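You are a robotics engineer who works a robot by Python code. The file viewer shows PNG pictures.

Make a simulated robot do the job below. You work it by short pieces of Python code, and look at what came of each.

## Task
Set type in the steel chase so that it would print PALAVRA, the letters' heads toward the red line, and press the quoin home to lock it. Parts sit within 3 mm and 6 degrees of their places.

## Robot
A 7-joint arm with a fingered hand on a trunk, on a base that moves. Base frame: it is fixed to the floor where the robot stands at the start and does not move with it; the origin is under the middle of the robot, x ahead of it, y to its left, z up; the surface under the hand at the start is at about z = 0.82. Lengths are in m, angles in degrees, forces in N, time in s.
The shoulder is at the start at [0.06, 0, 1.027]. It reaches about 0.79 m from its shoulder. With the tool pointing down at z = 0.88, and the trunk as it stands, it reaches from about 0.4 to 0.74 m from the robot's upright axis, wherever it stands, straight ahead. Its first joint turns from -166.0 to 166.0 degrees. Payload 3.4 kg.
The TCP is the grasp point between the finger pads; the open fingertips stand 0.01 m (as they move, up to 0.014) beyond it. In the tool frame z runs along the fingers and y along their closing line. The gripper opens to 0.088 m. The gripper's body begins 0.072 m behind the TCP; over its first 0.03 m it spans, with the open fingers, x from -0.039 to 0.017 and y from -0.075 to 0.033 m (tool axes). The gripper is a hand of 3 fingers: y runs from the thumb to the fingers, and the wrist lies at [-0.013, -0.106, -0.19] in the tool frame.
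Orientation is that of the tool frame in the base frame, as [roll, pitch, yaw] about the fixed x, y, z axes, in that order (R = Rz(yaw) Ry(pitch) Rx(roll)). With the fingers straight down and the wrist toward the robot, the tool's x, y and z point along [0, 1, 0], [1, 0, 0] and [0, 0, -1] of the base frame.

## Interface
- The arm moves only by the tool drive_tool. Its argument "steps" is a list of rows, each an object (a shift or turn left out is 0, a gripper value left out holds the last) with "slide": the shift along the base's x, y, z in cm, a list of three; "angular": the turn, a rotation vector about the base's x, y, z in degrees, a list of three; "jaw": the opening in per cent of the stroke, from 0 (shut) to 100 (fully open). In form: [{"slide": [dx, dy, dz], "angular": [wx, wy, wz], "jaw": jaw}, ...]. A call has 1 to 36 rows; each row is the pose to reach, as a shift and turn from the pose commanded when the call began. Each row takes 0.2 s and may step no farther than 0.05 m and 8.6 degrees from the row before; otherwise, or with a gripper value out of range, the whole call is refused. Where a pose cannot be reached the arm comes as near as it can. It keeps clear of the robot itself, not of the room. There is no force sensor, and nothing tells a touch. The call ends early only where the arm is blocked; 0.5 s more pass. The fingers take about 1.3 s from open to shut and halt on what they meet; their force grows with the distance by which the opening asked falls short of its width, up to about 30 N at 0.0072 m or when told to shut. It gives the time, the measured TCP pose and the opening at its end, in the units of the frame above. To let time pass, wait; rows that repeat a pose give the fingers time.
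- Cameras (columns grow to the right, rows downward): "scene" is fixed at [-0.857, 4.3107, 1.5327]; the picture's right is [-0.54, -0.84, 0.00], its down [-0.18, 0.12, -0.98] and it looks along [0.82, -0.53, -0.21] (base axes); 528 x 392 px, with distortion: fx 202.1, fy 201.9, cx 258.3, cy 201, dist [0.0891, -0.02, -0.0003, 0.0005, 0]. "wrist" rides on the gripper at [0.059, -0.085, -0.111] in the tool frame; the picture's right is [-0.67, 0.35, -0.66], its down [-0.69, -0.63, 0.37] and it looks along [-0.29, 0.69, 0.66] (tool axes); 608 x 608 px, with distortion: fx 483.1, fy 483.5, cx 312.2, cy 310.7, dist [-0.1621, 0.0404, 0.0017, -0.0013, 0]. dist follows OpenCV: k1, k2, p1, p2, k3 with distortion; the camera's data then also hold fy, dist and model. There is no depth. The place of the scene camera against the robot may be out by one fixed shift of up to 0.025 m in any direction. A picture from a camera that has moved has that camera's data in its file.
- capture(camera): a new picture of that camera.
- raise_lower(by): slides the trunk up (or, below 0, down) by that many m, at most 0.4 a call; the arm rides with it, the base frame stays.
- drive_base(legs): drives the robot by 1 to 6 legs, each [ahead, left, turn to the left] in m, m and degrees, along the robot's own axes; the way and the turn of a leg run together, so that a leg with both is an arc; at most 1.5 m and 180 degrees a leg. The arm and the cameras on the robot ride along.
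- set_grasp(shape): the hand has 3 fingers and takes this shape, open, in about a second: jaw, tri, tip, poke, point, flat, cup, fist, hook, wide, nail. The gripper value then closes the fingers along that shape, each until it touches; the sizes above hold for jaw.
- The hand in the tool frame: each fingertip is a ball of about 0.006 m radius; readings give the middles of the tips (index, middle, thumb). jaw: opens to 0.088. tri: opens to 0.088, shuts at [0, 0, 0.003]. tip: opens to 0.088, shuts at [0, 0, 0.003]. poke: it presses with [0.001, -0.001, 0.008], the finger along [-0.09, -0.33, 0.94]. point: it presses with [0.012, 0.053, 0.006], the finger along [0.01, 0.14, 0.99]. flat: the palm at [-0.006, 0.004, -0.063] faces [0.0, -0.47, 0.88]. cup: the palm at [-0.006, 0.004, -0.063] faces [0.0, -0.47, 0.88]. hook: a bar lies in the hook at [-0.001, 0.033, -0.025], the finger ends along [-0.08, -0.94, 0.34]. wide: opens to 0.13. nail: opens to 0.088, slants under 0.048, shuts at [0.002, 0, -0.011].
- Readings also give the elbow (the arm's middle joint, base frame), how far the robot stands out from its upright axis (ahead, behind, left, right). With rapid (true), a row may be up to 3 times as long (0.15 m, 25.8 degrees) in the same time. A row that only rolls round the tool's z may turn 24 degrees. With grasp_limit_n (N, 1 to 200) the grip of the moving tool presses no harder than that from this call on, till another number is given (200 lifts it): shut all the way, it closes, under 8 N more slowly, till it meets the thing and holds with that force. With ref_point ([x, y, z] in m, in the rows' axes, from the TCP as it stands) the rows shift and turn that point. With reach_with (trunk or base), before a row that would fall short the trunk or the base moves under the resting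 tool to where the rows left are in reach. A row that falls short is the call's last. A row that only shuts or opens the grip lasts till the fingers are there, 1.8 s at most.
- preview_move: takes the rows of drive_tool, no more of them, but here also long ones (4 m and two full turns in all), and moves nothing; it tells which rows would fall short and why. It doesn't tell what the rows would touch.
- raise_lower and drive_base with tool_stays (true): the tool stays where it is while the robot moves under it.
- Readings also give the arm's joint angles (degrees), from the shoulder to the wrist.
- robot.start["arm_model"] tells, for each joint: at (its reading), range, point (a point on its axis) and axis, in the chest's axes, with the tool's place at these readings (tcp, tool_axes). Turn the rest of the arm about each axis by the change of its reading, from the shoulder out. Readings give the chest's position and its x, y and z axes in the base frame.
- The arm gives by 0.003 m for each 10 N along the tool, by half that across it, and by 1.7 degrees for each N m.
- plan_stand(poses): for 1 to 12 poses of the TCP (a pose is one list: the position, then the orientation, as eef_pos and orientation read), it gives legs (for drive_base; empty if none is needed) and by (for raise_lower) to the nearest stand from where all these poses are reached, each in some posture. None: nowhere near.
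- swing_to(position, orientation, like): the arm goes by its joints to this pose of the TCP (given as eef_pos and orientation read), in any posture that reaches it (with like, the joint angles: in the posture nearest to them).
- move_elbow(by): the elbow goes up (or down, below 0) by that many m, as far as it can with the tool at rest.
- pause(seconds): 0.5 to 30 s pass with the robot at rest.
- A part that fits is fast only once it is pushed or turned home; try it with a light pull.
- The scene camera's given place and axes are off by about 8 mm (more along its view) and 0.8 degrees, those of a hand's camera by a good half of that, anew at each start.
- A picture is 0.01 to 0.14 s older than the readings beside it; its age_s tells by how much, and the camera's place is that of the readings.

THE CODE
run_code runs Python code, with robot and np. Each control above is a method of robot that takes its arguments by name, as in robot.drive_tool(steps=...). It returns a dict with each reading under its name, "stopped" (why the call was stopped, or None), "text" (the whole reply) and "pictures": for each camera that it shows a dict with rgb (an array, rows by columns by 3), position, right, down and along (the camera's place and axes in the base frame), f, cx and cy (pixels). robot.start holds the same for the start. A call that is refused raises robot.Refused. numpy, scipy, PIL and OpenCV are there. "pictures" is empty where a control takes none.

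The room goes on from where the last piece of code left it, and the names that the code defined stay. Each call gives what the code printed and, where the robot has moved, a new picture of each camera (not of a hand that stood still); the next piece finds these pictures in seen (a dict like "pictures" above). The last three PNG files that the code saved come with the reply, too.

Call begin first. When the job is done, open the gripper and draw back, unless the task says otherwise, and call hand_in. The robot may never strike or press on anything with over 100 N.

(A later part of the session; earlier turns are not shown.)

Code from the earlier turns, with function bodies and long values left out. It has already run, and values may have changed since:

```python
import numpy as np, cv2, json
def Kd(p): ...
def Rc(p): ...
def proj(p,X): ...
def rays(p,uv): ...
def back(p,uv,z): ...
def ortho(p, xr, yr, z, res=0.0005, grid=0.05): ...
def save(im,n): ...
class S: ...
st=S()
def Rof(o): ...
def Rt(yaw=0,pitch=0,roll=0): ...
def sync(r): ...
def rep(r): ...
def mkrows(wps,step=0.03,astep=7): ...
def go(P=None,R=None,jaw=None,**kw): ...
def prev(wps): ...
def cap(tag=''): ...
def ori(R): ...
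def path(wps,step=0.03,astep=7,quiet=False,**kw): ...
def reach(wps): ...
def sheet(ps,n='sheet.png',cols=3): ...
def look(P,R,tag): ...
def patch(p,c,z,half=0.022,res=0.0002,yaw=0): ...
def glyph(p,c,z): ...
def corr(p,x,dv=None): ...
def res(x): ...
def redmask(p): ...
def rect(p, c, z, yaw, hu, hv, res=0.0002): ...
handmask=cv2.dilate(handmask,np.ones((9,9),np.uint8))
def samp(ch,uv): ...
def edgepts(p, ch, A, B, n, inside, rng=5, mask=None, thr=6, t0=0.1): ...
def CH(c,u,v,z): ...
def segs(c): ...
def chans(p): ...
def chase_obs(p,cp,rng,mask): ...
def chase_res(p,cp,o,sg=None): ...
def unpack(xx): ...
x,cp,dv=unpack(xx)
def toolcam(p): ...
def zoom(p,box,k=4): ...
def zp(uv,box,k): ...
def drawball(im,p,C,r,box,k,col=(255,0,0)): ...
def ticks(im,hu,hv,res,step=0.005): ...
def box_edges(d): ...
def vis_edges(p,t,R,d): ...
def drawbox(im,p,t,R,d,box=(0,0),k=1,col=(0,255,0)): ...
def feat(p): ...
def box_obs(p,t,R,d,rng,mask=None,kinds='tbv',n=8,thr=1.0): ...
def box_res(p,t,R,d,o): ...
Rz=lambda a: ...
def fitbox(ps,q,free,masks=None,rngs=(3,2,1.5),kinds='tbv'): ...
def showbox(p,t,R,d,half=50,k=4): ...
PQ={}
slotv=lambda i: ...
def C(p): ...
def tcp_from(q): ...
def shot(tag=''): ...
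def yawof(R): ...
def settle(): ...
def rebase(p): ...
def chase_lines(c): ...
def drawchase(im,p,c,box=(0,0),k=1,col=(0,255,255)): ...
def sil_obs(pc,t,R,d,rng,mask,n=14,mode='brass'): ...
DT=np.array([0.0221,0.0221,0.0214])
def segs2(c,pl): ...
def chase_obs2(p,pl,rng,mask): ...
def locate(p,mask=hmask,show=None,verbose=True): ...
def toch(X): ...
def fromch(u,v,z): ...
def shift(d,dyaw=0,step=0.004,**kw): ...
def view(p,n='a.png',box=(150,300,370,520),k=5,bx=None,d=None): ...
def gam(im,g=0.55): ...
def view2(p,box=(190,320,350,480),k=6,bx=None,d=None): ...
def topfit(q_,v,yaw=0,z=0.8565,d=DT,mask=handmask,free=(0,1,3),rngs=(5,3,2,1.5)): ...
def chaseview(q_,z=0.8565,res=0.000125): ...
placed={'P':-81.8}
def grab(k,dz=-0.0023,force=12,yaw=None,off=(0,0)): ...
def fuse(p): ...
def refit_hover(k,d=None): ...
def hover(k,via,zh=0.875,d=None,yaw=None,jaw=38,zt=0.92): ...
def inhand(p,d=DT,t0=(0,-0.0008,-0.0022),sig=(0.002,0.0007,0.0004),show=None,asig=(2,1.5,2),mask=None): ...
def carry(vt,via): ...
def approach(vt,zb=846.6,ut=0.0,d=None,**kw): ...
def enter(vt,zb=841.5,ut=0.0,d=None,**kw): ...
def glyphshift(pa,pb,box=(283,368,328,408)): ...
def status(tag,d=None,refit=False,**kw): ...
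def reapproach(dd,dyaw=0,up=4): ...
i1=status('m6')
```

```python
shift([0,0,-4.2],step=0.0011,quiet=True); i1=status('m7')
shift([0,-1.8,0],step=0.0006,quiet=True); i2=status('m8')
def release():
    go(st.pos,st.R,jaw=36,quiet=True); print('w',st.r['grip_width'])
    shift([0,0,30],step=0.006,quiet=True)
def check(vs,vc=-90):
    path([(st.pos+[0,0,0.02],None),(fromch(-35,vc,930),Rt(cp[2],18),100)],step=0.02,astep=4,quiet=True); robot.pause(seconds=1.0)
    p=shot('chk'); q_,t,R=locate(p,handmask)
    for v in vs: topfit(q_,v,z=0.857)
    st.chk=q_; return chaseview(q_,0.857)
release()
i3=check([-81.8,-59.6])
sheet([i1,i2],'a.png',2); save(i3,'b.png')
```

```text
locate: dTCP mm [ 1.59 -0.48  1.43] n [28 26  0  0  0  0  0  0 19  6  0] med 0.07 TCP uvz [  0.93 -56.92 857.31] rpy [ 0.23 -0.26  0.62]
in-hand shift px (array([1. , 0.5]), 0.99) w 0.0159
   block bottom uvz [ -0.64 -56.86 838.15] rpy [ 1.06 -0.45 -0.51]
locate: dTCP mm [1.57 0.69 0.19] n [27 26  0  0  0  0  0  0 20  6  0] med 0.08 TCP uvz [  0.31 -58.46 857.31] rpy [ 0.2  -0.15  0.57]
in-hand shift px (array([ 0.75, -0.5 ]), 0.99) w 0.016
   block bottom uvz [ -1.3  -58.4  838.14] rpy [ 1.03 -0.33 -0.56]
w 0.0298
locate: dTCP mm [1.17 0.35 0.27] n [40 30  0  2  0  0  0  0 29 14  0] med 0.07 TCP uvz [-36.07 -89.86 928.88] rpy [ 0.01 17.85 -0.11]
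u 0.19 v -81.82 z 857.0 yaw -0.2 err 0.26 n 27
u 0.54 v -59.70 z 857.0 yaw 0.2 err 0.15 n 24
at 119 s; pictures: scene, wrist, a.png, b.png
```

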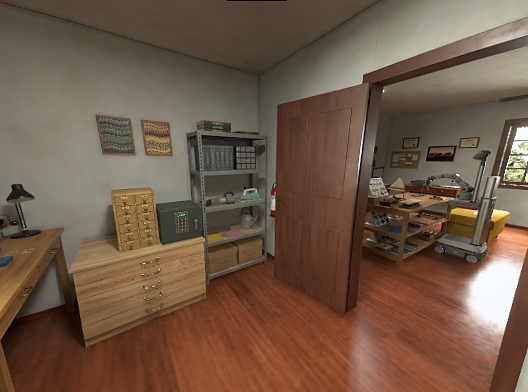

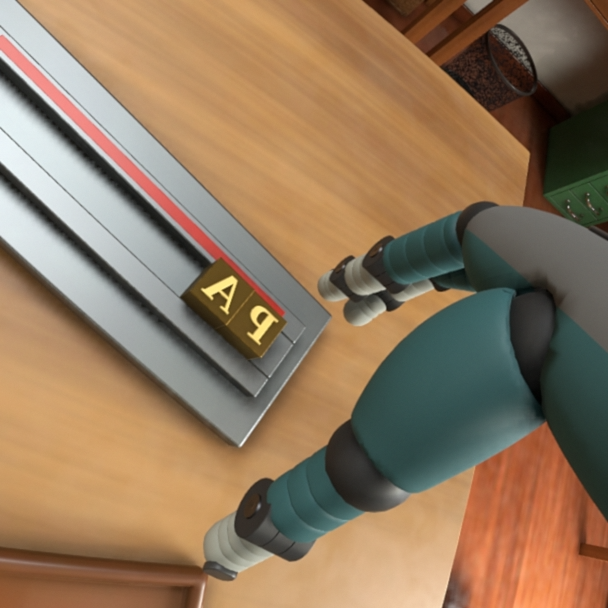

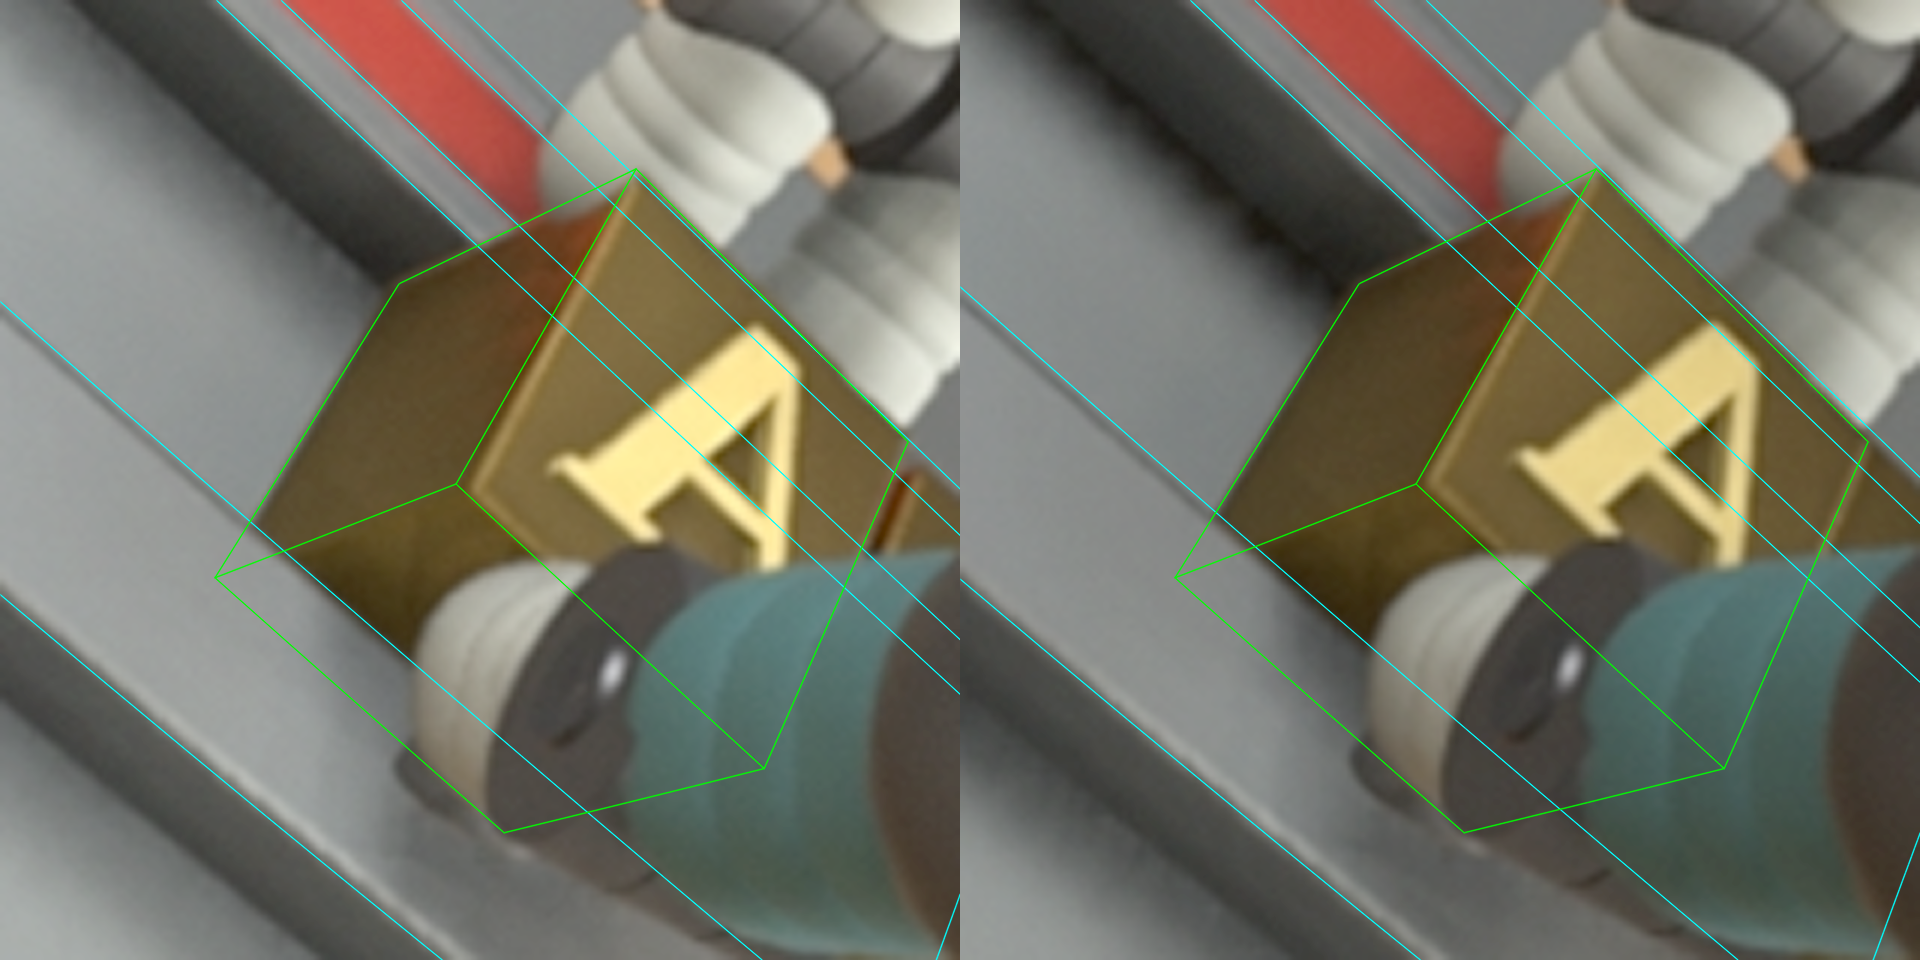

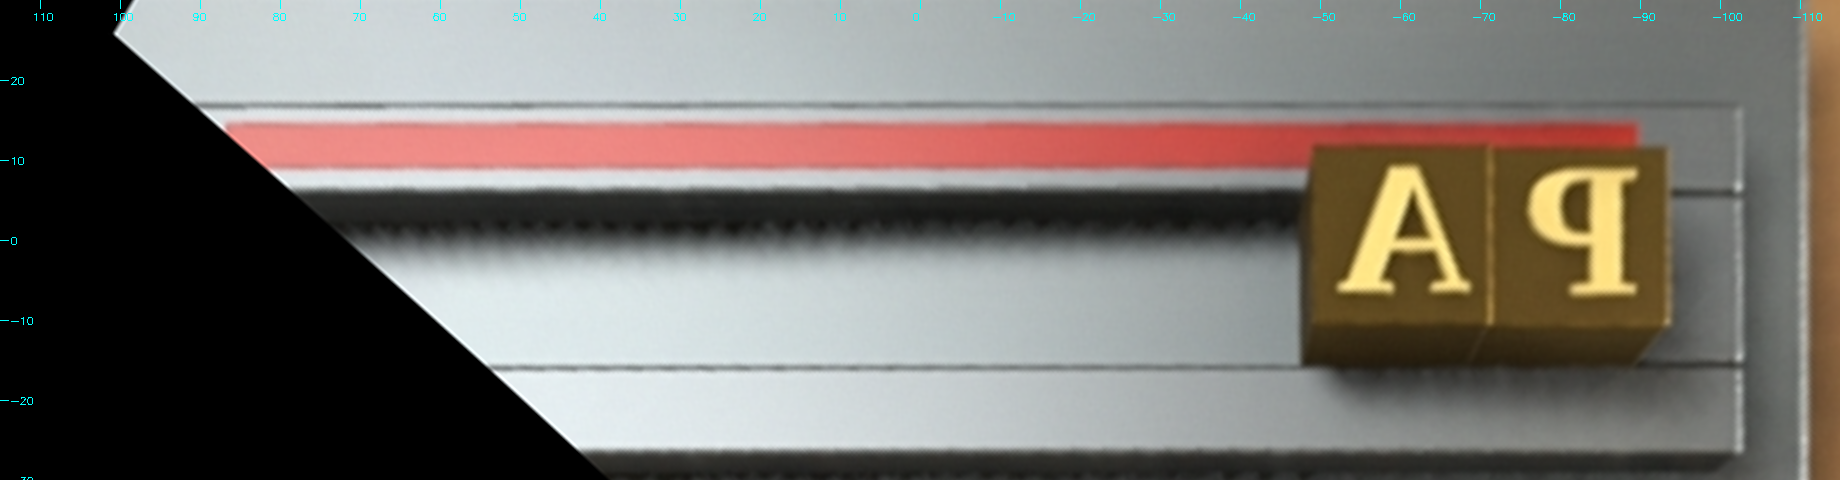

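```python
placed['A3']=-59.7
def trayview(p,n='b.png',keys=None):
    box=(0,0,608,608); im=zoom(p,box,2)
    for k,q in PQ.items():
        if k in placed: continue
        drawbox(im,p,q[:3],Rz(q[3]),q[4:],box,2)
    save(im,n)
go([0.52,-0.08,0.96],Rt(30,10),quiet=True,step=0.02,astep=4)
go([0.43,-0.03,0.97],Rt(80,20),quiet=True,step=0.02,astep=4)
trayview(shot('tray'))
q=PQ['L']; print(reach([([q[0],q[1],0.92],Rt(q[3])),([q[0],q[1],0.848],None)])[1])
hover('L',[]);
```

```text
every row is in reach
fingertips at the last pose, as now bent (base frame): [[0.288, 0.065, 0.845], [0.301, 0.071, 0.844], [0.326, -0.026, 0.846]]
t 129.0 pos [0.3085, 0.0214, 0.8756] ori [-179.6, -0.1, -161.3] w 0.0339 stopped None q [72.3, 19.0, 61.7, 129.8, 17.5, 60.7, -129.2]
   err mm [-2.4  0.3  0.6] deg [-0.41 -0.03 -0.19]
TCP [0.3095 0.0212 0.8747] [  0.1157   0.2603 108.6665] fit-model mm [ 0.23 -0.75] yaw -1.73 0.29 48
at 129 s; pictures: scene, wrist, b.png, a.png
```

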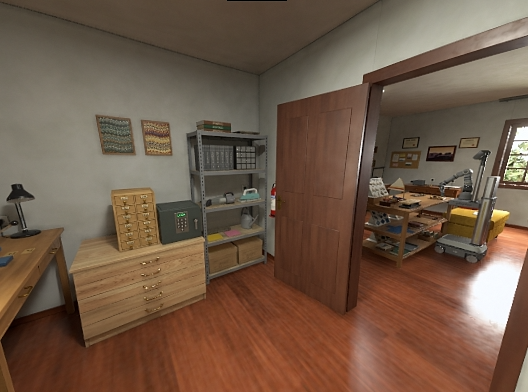

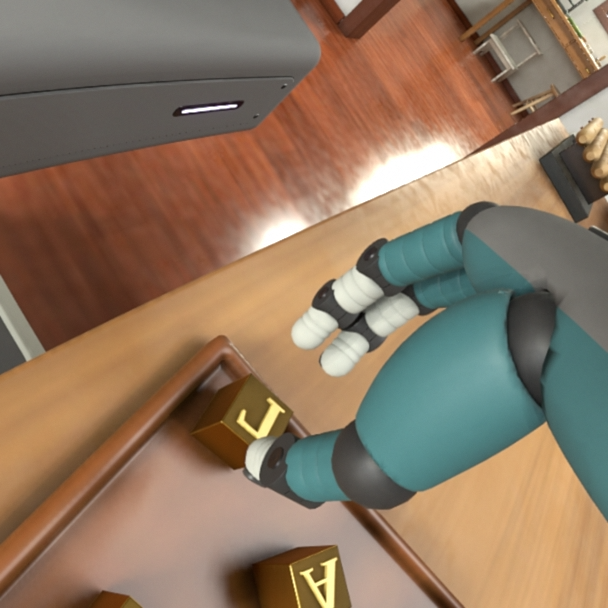

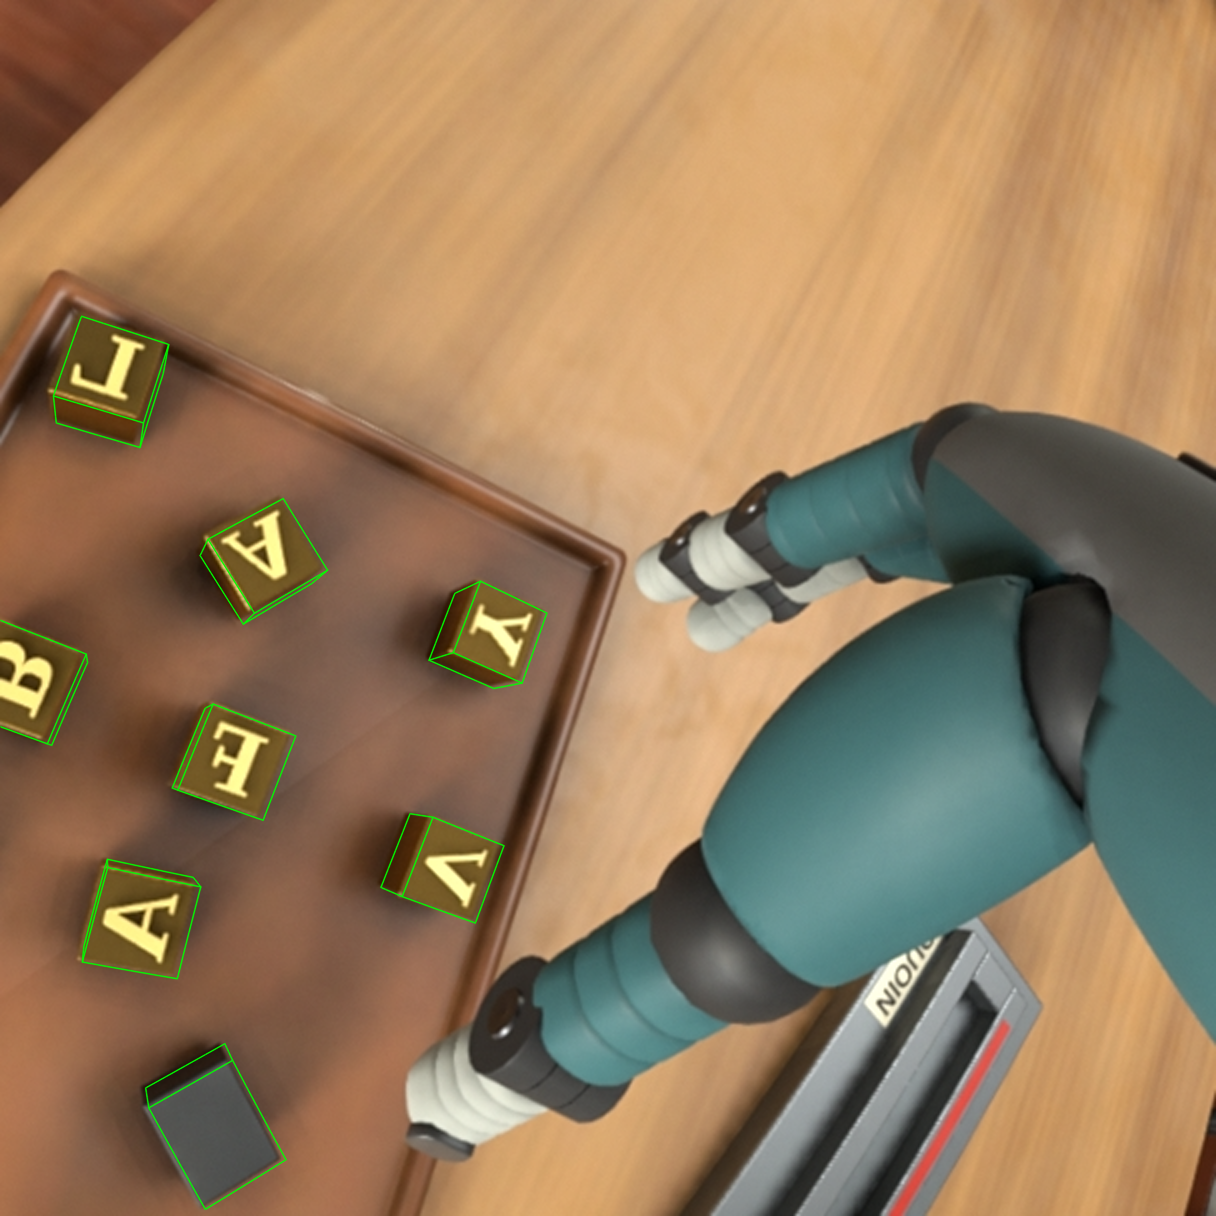

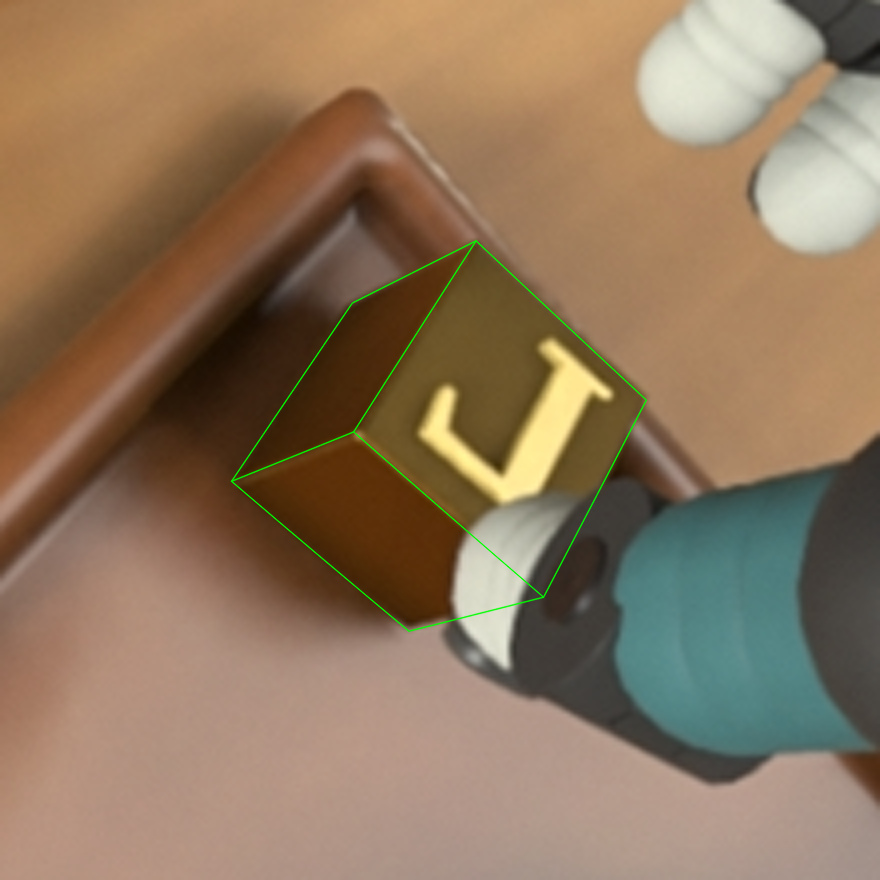

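```python
BIAS=np.array([1.25,-1.25,-2.4])
def status(tag,d=None,refit=False,**kw):
    d=DT if d is None else d
    p=shot(tag); q_,t,R=locate(p)
    if refit: st.bx=inhand(p,d,**kw); st.ref=p; st.gs=np.zeros(2)
    else: st.gs,sc=glyphshift(st.ref,p); print('   in-hand shift px',st.gs,sc,'w',st.r['grip_width'])
    bx=st.bx; st.loc=(q_,t,R,bx)
    b=toch(t+R.apply(bx[0]+bx[1].apply([0,0,-d[2]])))*1000+BIAS; Rw=Rz(-cp[2])*R*bx[1]
    print('   block bottom uvz',b.round(2),'rpy',Rw.as_euler('xyz',degrees=True).round(2)); st.b=b; st.byaw=Rw.as_euler('xyz',degrees=True)[2]
    return view2(q_,bx=bx,d=d)
def carry(vt,via,**kw):
    go(np.r_[st.pos[:2],0.95],step=0.015,quiet=True); assert st.ok
    for P,R in via:
        go(P,R,quiet=True,step=0.02,astep=4); assert st.ok
    go(fromch(0.5,vt,930),Rt(cp[2]),quiet=True,step=0.02,astep=4); assert st.ok
    go(fromch(0.5,vt,884),step=0.008); assert st.ok
    return status('over',refit=True,**kw)
pa,pb,pc=grab('L',yaw=108.5)
assert 0.014<st.r['grip_width']<0.023
vt=placed['A3']+22.1+2.0
im=carry(vt+1,[([0.46,-0.03,0.95],Rt(50))]); save(im,'b.png')
```

```text
t 130.8 pos [0.3119, 0.0208, 0.848] ori [-179.6, -0.1, -161.3] w 0.0339 stopped None q [67.8, 25.1, 57.3, 129.9, 13.2, 55.5, -127.6]
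   err mm [-0.3 -0.3 -0.2] deg [-0.41 -0.03 -0.03]
TCP [0.3114 0.0225 0.8482]
t 132.2 pos [0.3116, 0.021, 0.8477] ori [-179.6, -0.1, -161.3] w 0.0195 stopped None q [67.8, 25.1, 57.3, 130.0, 13.2, 55.4, -127.6]
   err mm [-0.6 -0.1 -0.5] deg [-0.41 -0.03 -0.03]
[[0.0072, 0.0162, 0.0032], [-0.0068, 0.0164, 0.0031], [0.0011, -0.0141, 0.0025]]
t 133.9 pos [0.312, 0.0213, 0.8989] ori [-179.6, 0.0, -161.4] w 0.0185 stopped None q [75.7, 13.5, 64.8, 128.4, 21.5, 66.0, -130.5]
   err mm [-0.2  0.2  0.7] deg [-0.38 -0.13 -0.13]
[[0.0072, 0.0162, 0.0032], [-0.0068, 0.0164, 0.0031], [0.0, -0.0134, 0.0027]]
t 144.5 pos [0.6389, -0.1131, 0.8838] ori [-179.9, -0.3, 73.0] w 0.0171 stopped None q [10.2, 41.4, -1.8, 78.8, -5.3, 23.1, 10.1]
   err mm [-1.2  0.9 -0.2] deg [ 0.32  0.01 -0.12]
locate: dTCP mm [ 0.46 -0.29  0.64] n [26 25  0  0  0  0  0  0 19  7  0] med 0.09 TCP uvz [  0.51 -34.14 883.35] rpy [ 0.25  0.1  -0.15]
inhand top mm [ 0.67 -0.57 -2.41] rot(tool) deg [ 0.41 -0.91  1.27] bottom [ 0.33 -0.73 18.99] n 80 med 0.31
   block bottom uvz [  0.99 -34.98 861.97] rpy [-0.67  0.51 -1.42]
at 144 s; pictures: scene, wrist, a.png, b.png
```

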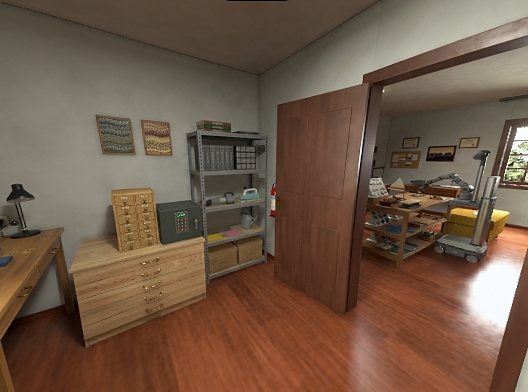

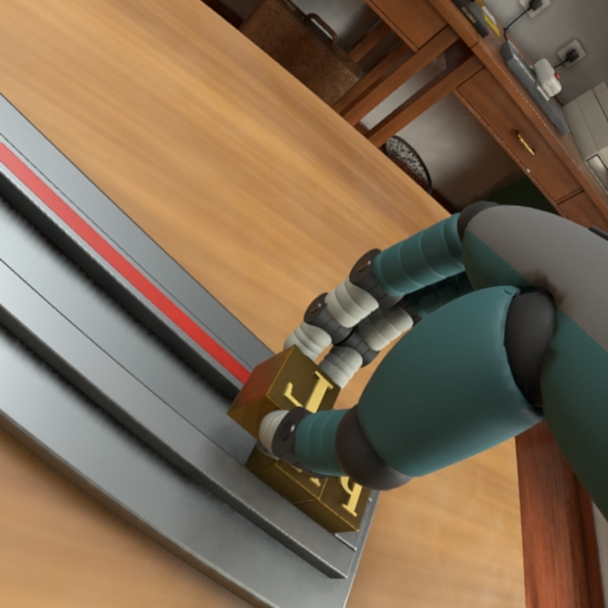

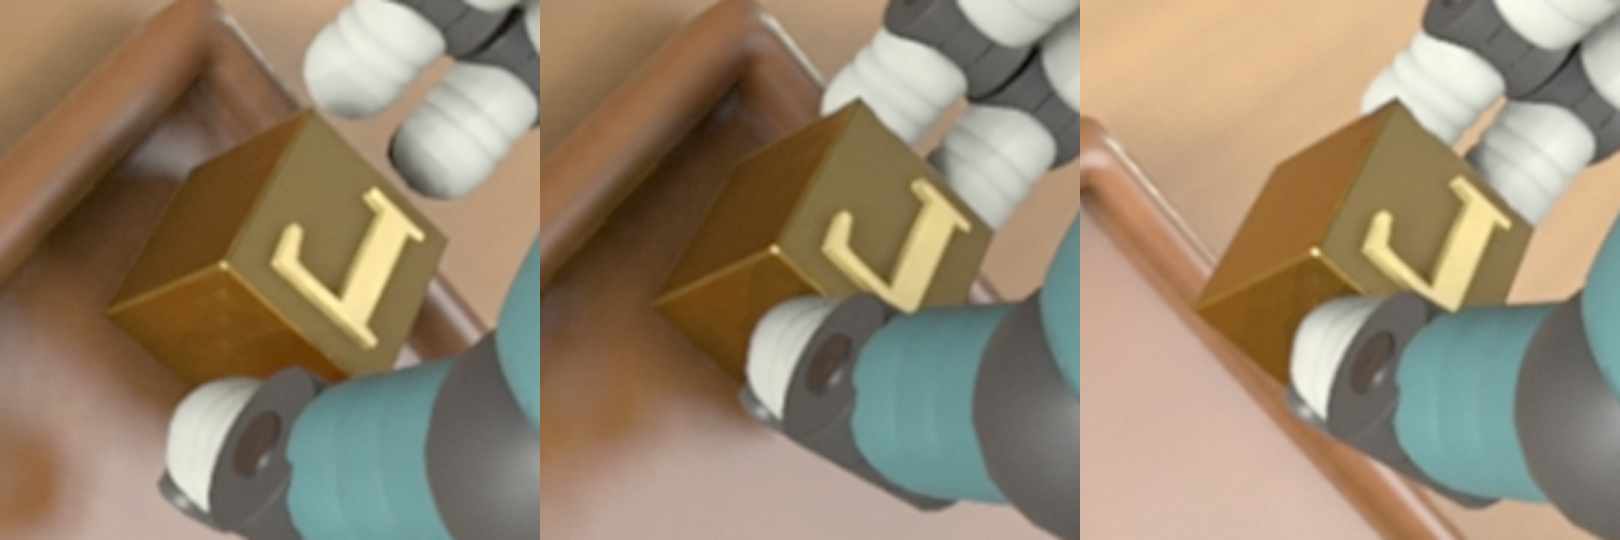

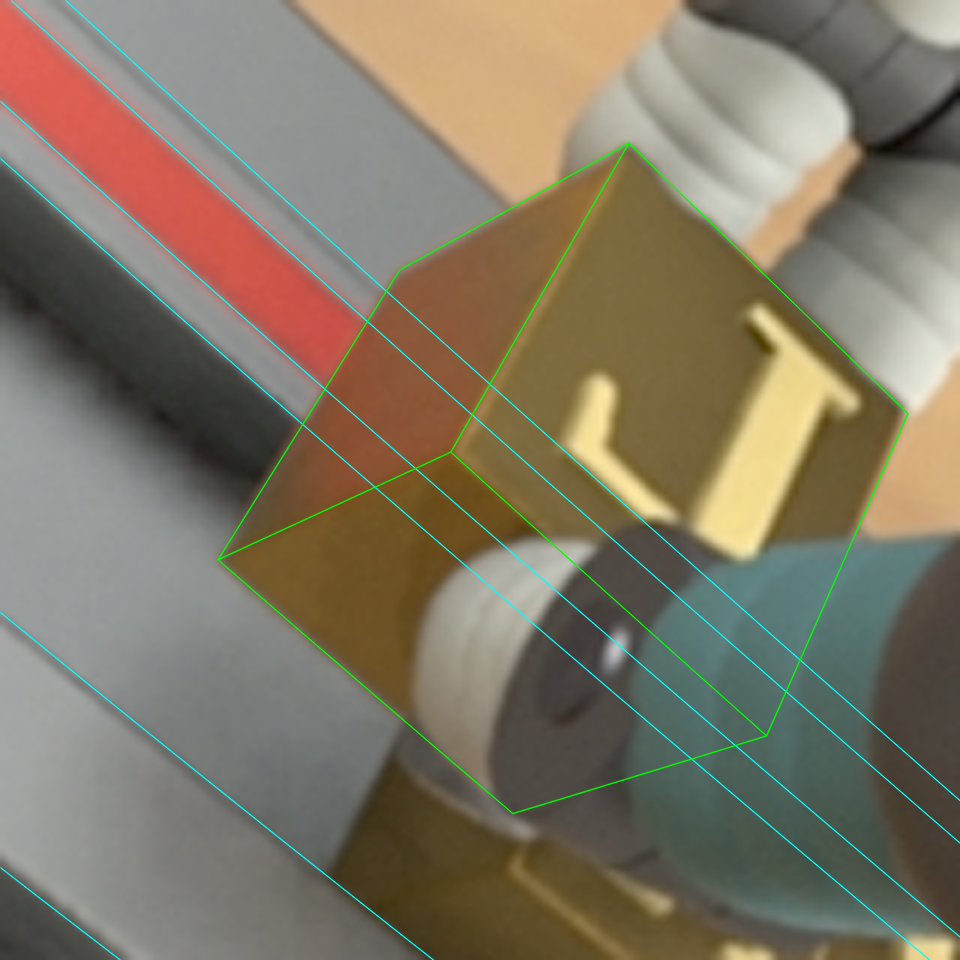

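```python
def lineup(vt,d=None,zb=847.0,ut=0.0):
    dd=np.array([ut,vt,zb])-st.b; w=lambda a:Rz(cp[2]).apply(np.array(a)/1000)
    path([(st.pos+w([dd[0],dd[1],-2]),Rz(-0.7*st.byaw)*st.R,None,0.002),(st.pos+w(dd+[0,0,3]),None,None,0.004),(st.pos+w(dd),None,None,0.0012)],quiet=True); assert st.ok
    im=status('mouth',d)
    for i in range(4):
        e=np.array([ut,vt,zb])-st.b
        if abs(e[0])<0.35 and abs(e[1])<0.9: break
        reapproach(e*[0.85,0.8,0.5]); im=status('mouth',d)
    return im
def dip(d=None,dz=4.5):
    z0=st.b[2]; shift([0,0,-(z0-847.0+dz)],step=0.0009,quiet=True); im=status('dip',d)
    st.inside=st.b[2]<847.0-dz+1.2; print('inside',st.inside); return im
i1=lineup(vt); i2=dip(); sheet([i1,i2],'a.png',2)
```

```text
locate: dTCP mm [ 0.3   0.45 -0.83] n [25 25  3  0  0  0  0  0 19  6  0] med 0.09 TCP uvz [ -0.3  -34.87 868.42] rpy [0.21 0.1  0.95]
   in-hand shift px [0. 0.] 1.0 w 0.0171
   block bottom uvz [  0.18 -35.73 847.03] rpy [-0.71  0.51 -0.32]
locate: dTCP mm [ 0.5  -0.37 -0.31] n [25 25  3  0  0  0  0  0 19  6  0] med 0.07 TCP uvz [ -0.48 -34.67 865.32] rpy [0.23 0.01 0.94]
   in-hand shift px [2.75 0.5 ] 0.96 w 0.0184
   block bottom uvz [  0.03 -35.53 843.93] rpy [-0.68  0.41 -0.33]
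inside False
at 148 s; pictures: scene, wrist, a.png
```

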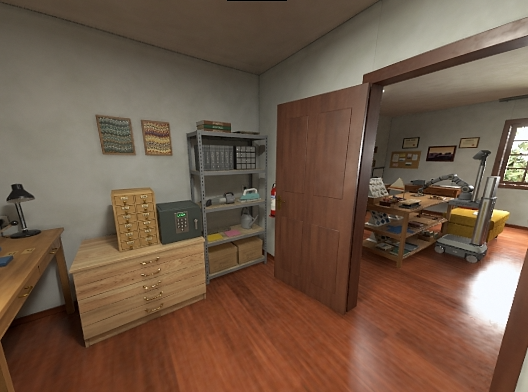

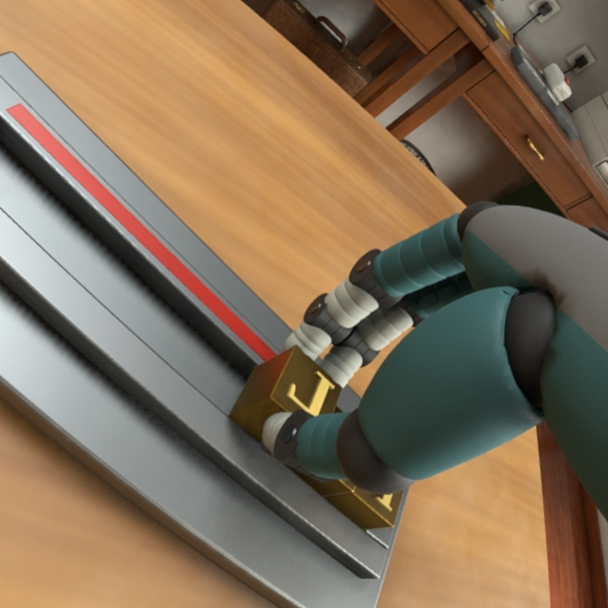

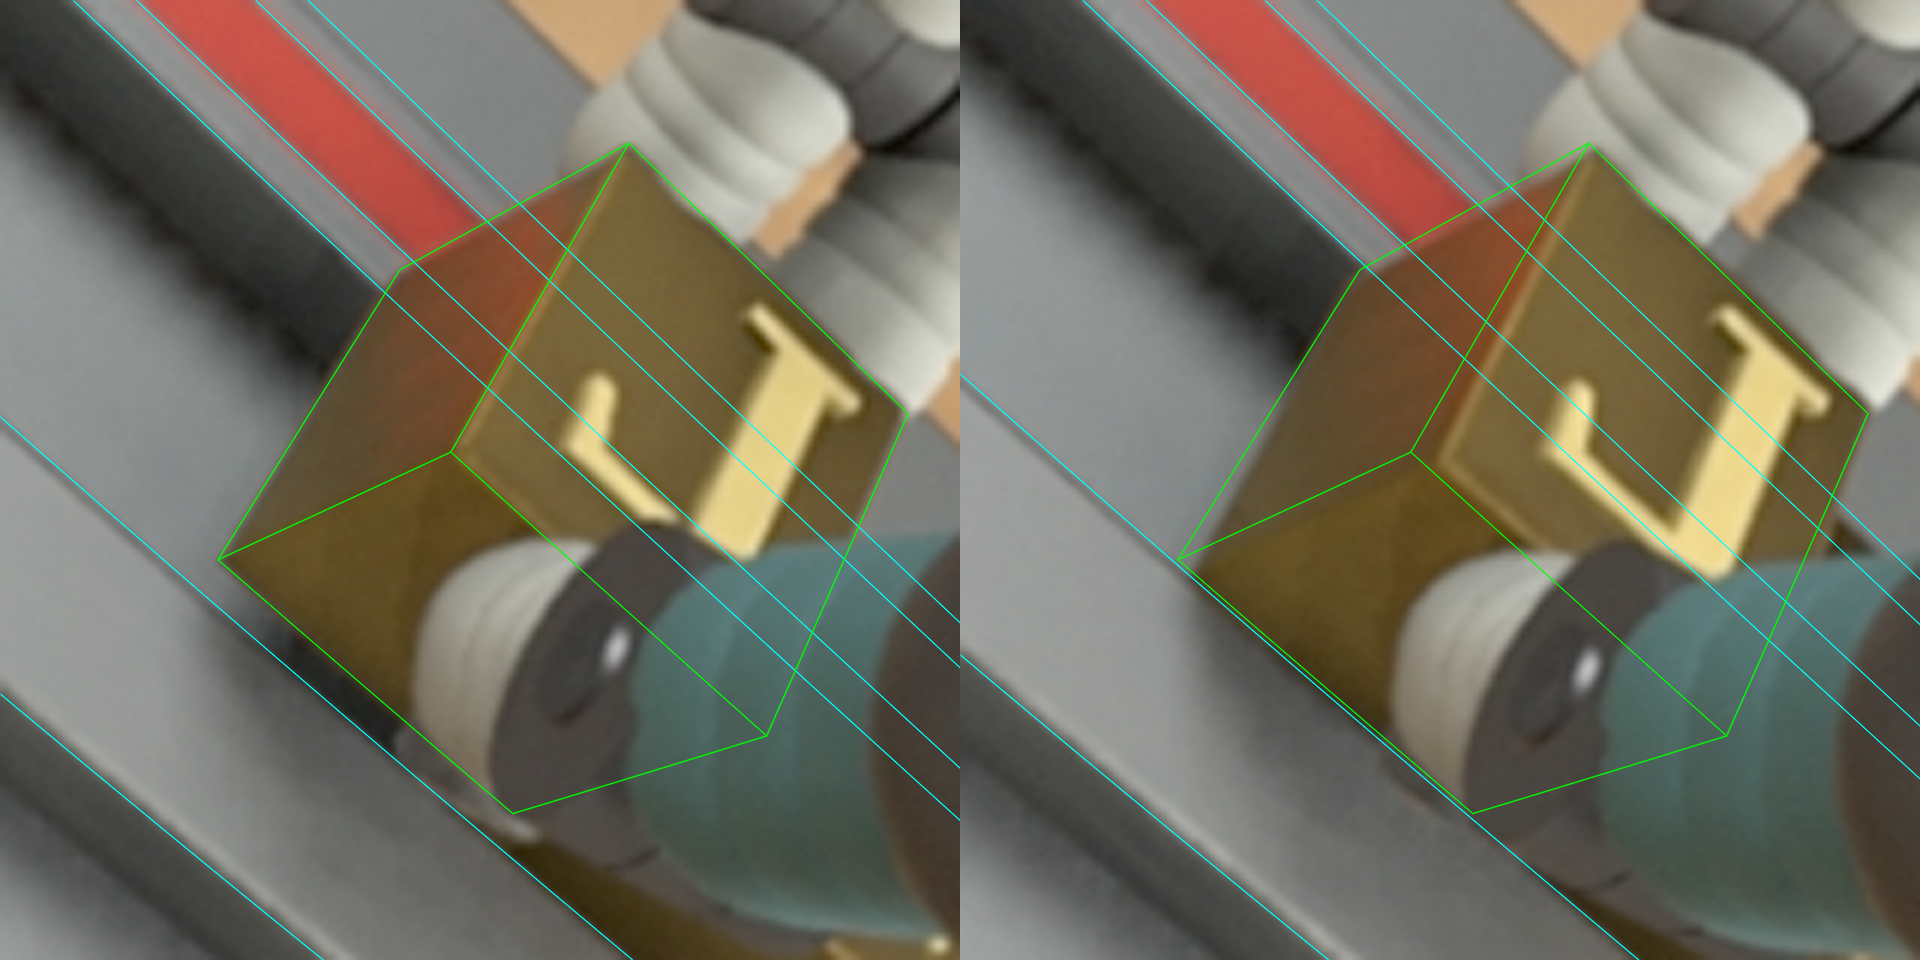

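```python
shift([0.9,0,0.3],step=0.0004,quiet=True); i1=status('adj'); save(i1,'a.png')
```

```text
locate: dTCP mm [ 0.24 -0.21  0.28] n [25 25  3  0  0  0  0  0 19  6  0] med 0.10 TCP uvz [ -0.14 -34.91 865.13] rpy [0.24 0.07 0.95]
   in-hand shift px [ 2.   -0.25] 0.95 w 0.0183
   block bottom uvz [  0.35 -35.77 843.74] rpy [-0.67  0.48 -0.32]
at 149 s; pictures: scene, wrist, a.png
```

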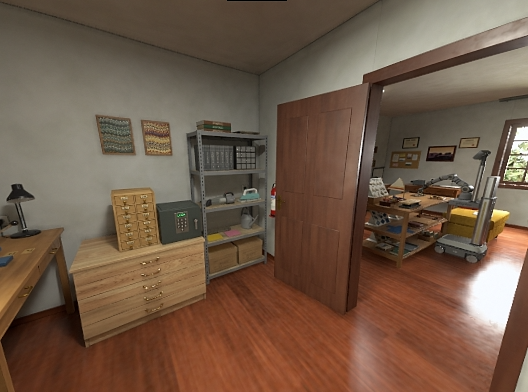

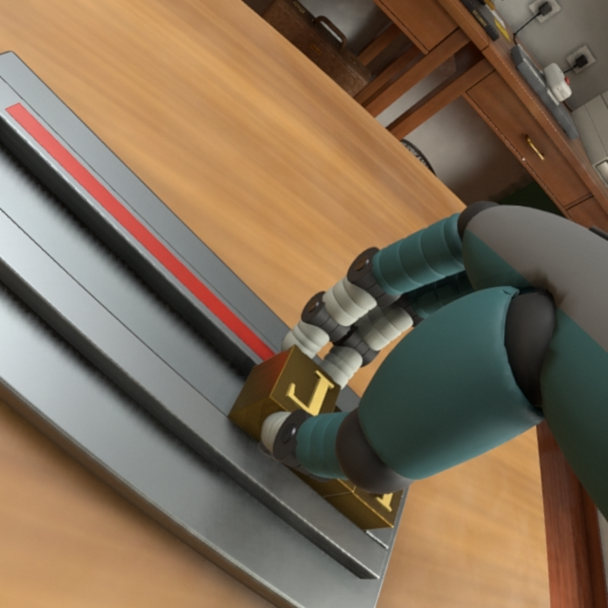

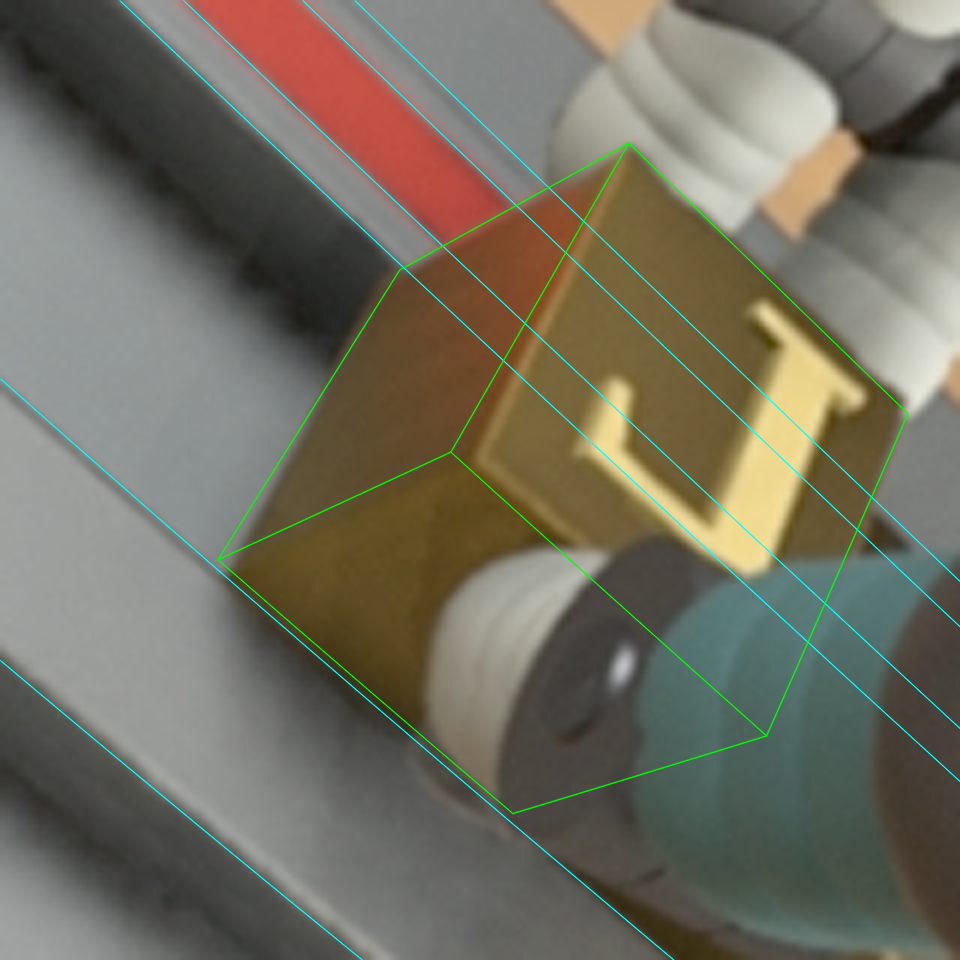

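```python
shift([0,0,20],step=0.003,quiet=True); i1=status('over',refit=True); print(st.r['fingertips'])
box=(215,335,345,465); im=gam(zoom(st.ref,box,7))
sheet([i1,cv2.resize(im,(960,960))],'a.png',2)
```

```text
locate: dTCP mm [-0.05  0.51 -0.44] n [26 26  0  0  0  0  0  0 19  7  0] med 0.10 TCP uvz [  0.17 -34.2  883.98] rpy [0.34 0.2  1.04]
inhand top mm [ 1.02 -0.85 -2.29] rot(tool) deg [ 0.95 -0.32  1.59] bottom [ 0.9 -1.2 19.1] n 82 med 0.33
   block bottom uvz [  0.14 -34.46 862.49] rpy [ 0.    1.16 -0.55]
[[0.0077, 0.0153, 0.0033], [-0.0076, 0.0147, 0.0029], [0.0004, -0.0152, 0.0024]]
at 150 s; pictures: scene, wrist, a.png
```

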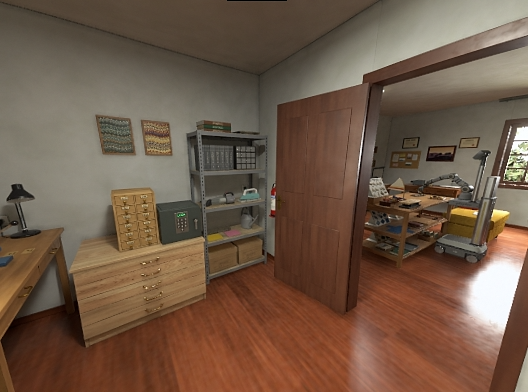

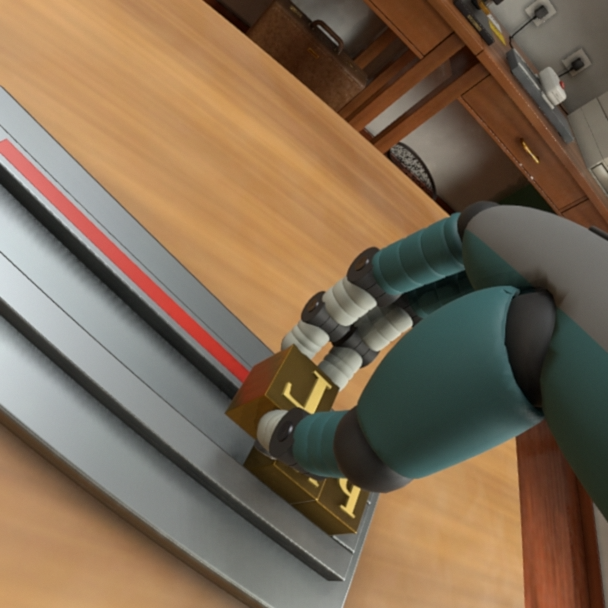

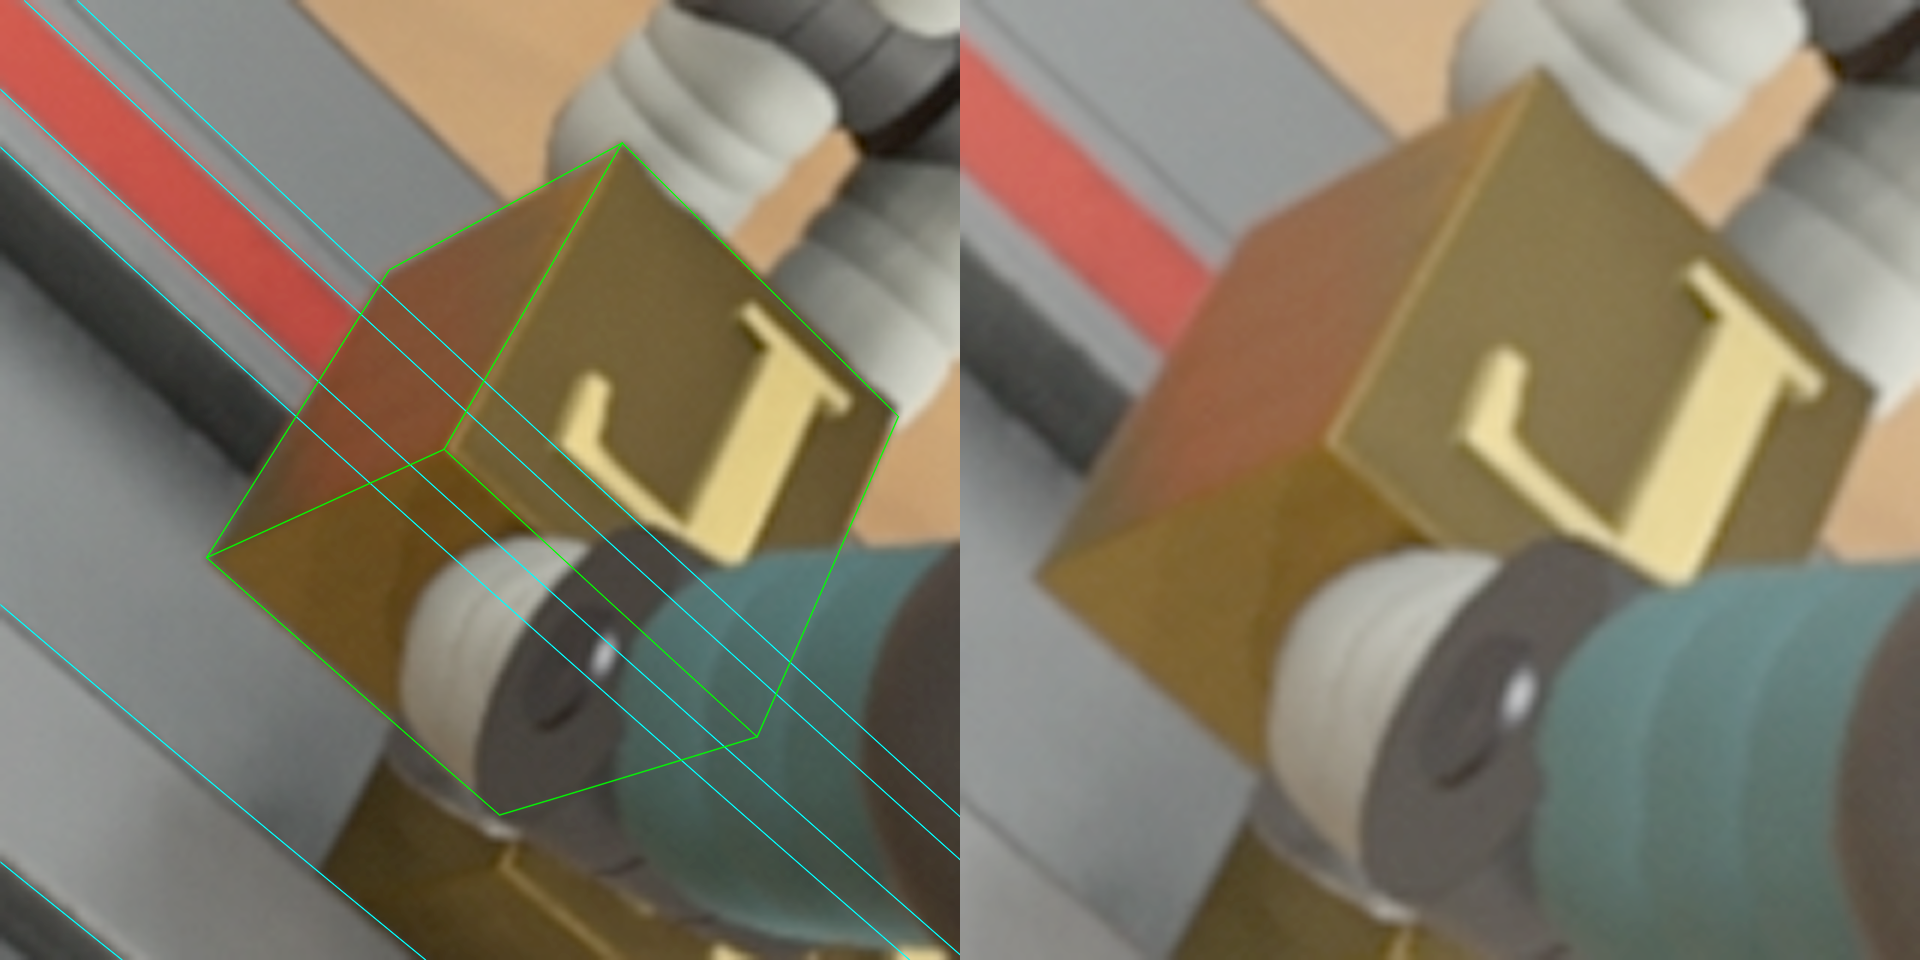

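```python
i1=lineup(vt,ut=0.85); i2=dip(); sheet([i1,i2],'a.png',2)
```

```text
locate: dTCP mm [ 0.64 -0.34 -0.09] n [26 25  1  0  0  0  0  0 19  6  0] med 0.09 TCP uvz [  1.01 -35.99 869.66] rpy [0.19 0.06 0.94]
   in-hand shift px [0. 0.] 1.0 w 0.0182
   block bottom uvz [  1.02 -36.3  848.16] rpy [-0.14  1.02 -0.65]
locate: dTCP mm [ 1.09 -0.12 -0.13] n [26 25  2  0  0  0  0  0 19  6  0] med 0.06 TCP uvz [  0.73 -36.76 863.52] rpy [0.29 0.11 1.  ]
   in-hand shift px [1.   2.75] 0.97 w 0.0181
   block bottom uvz [  0.72 -37.03 842.03] rpy [-0.05  1.07 -0.59]
inside True
at 154 s; pictures: scene, wrist, a.png
```

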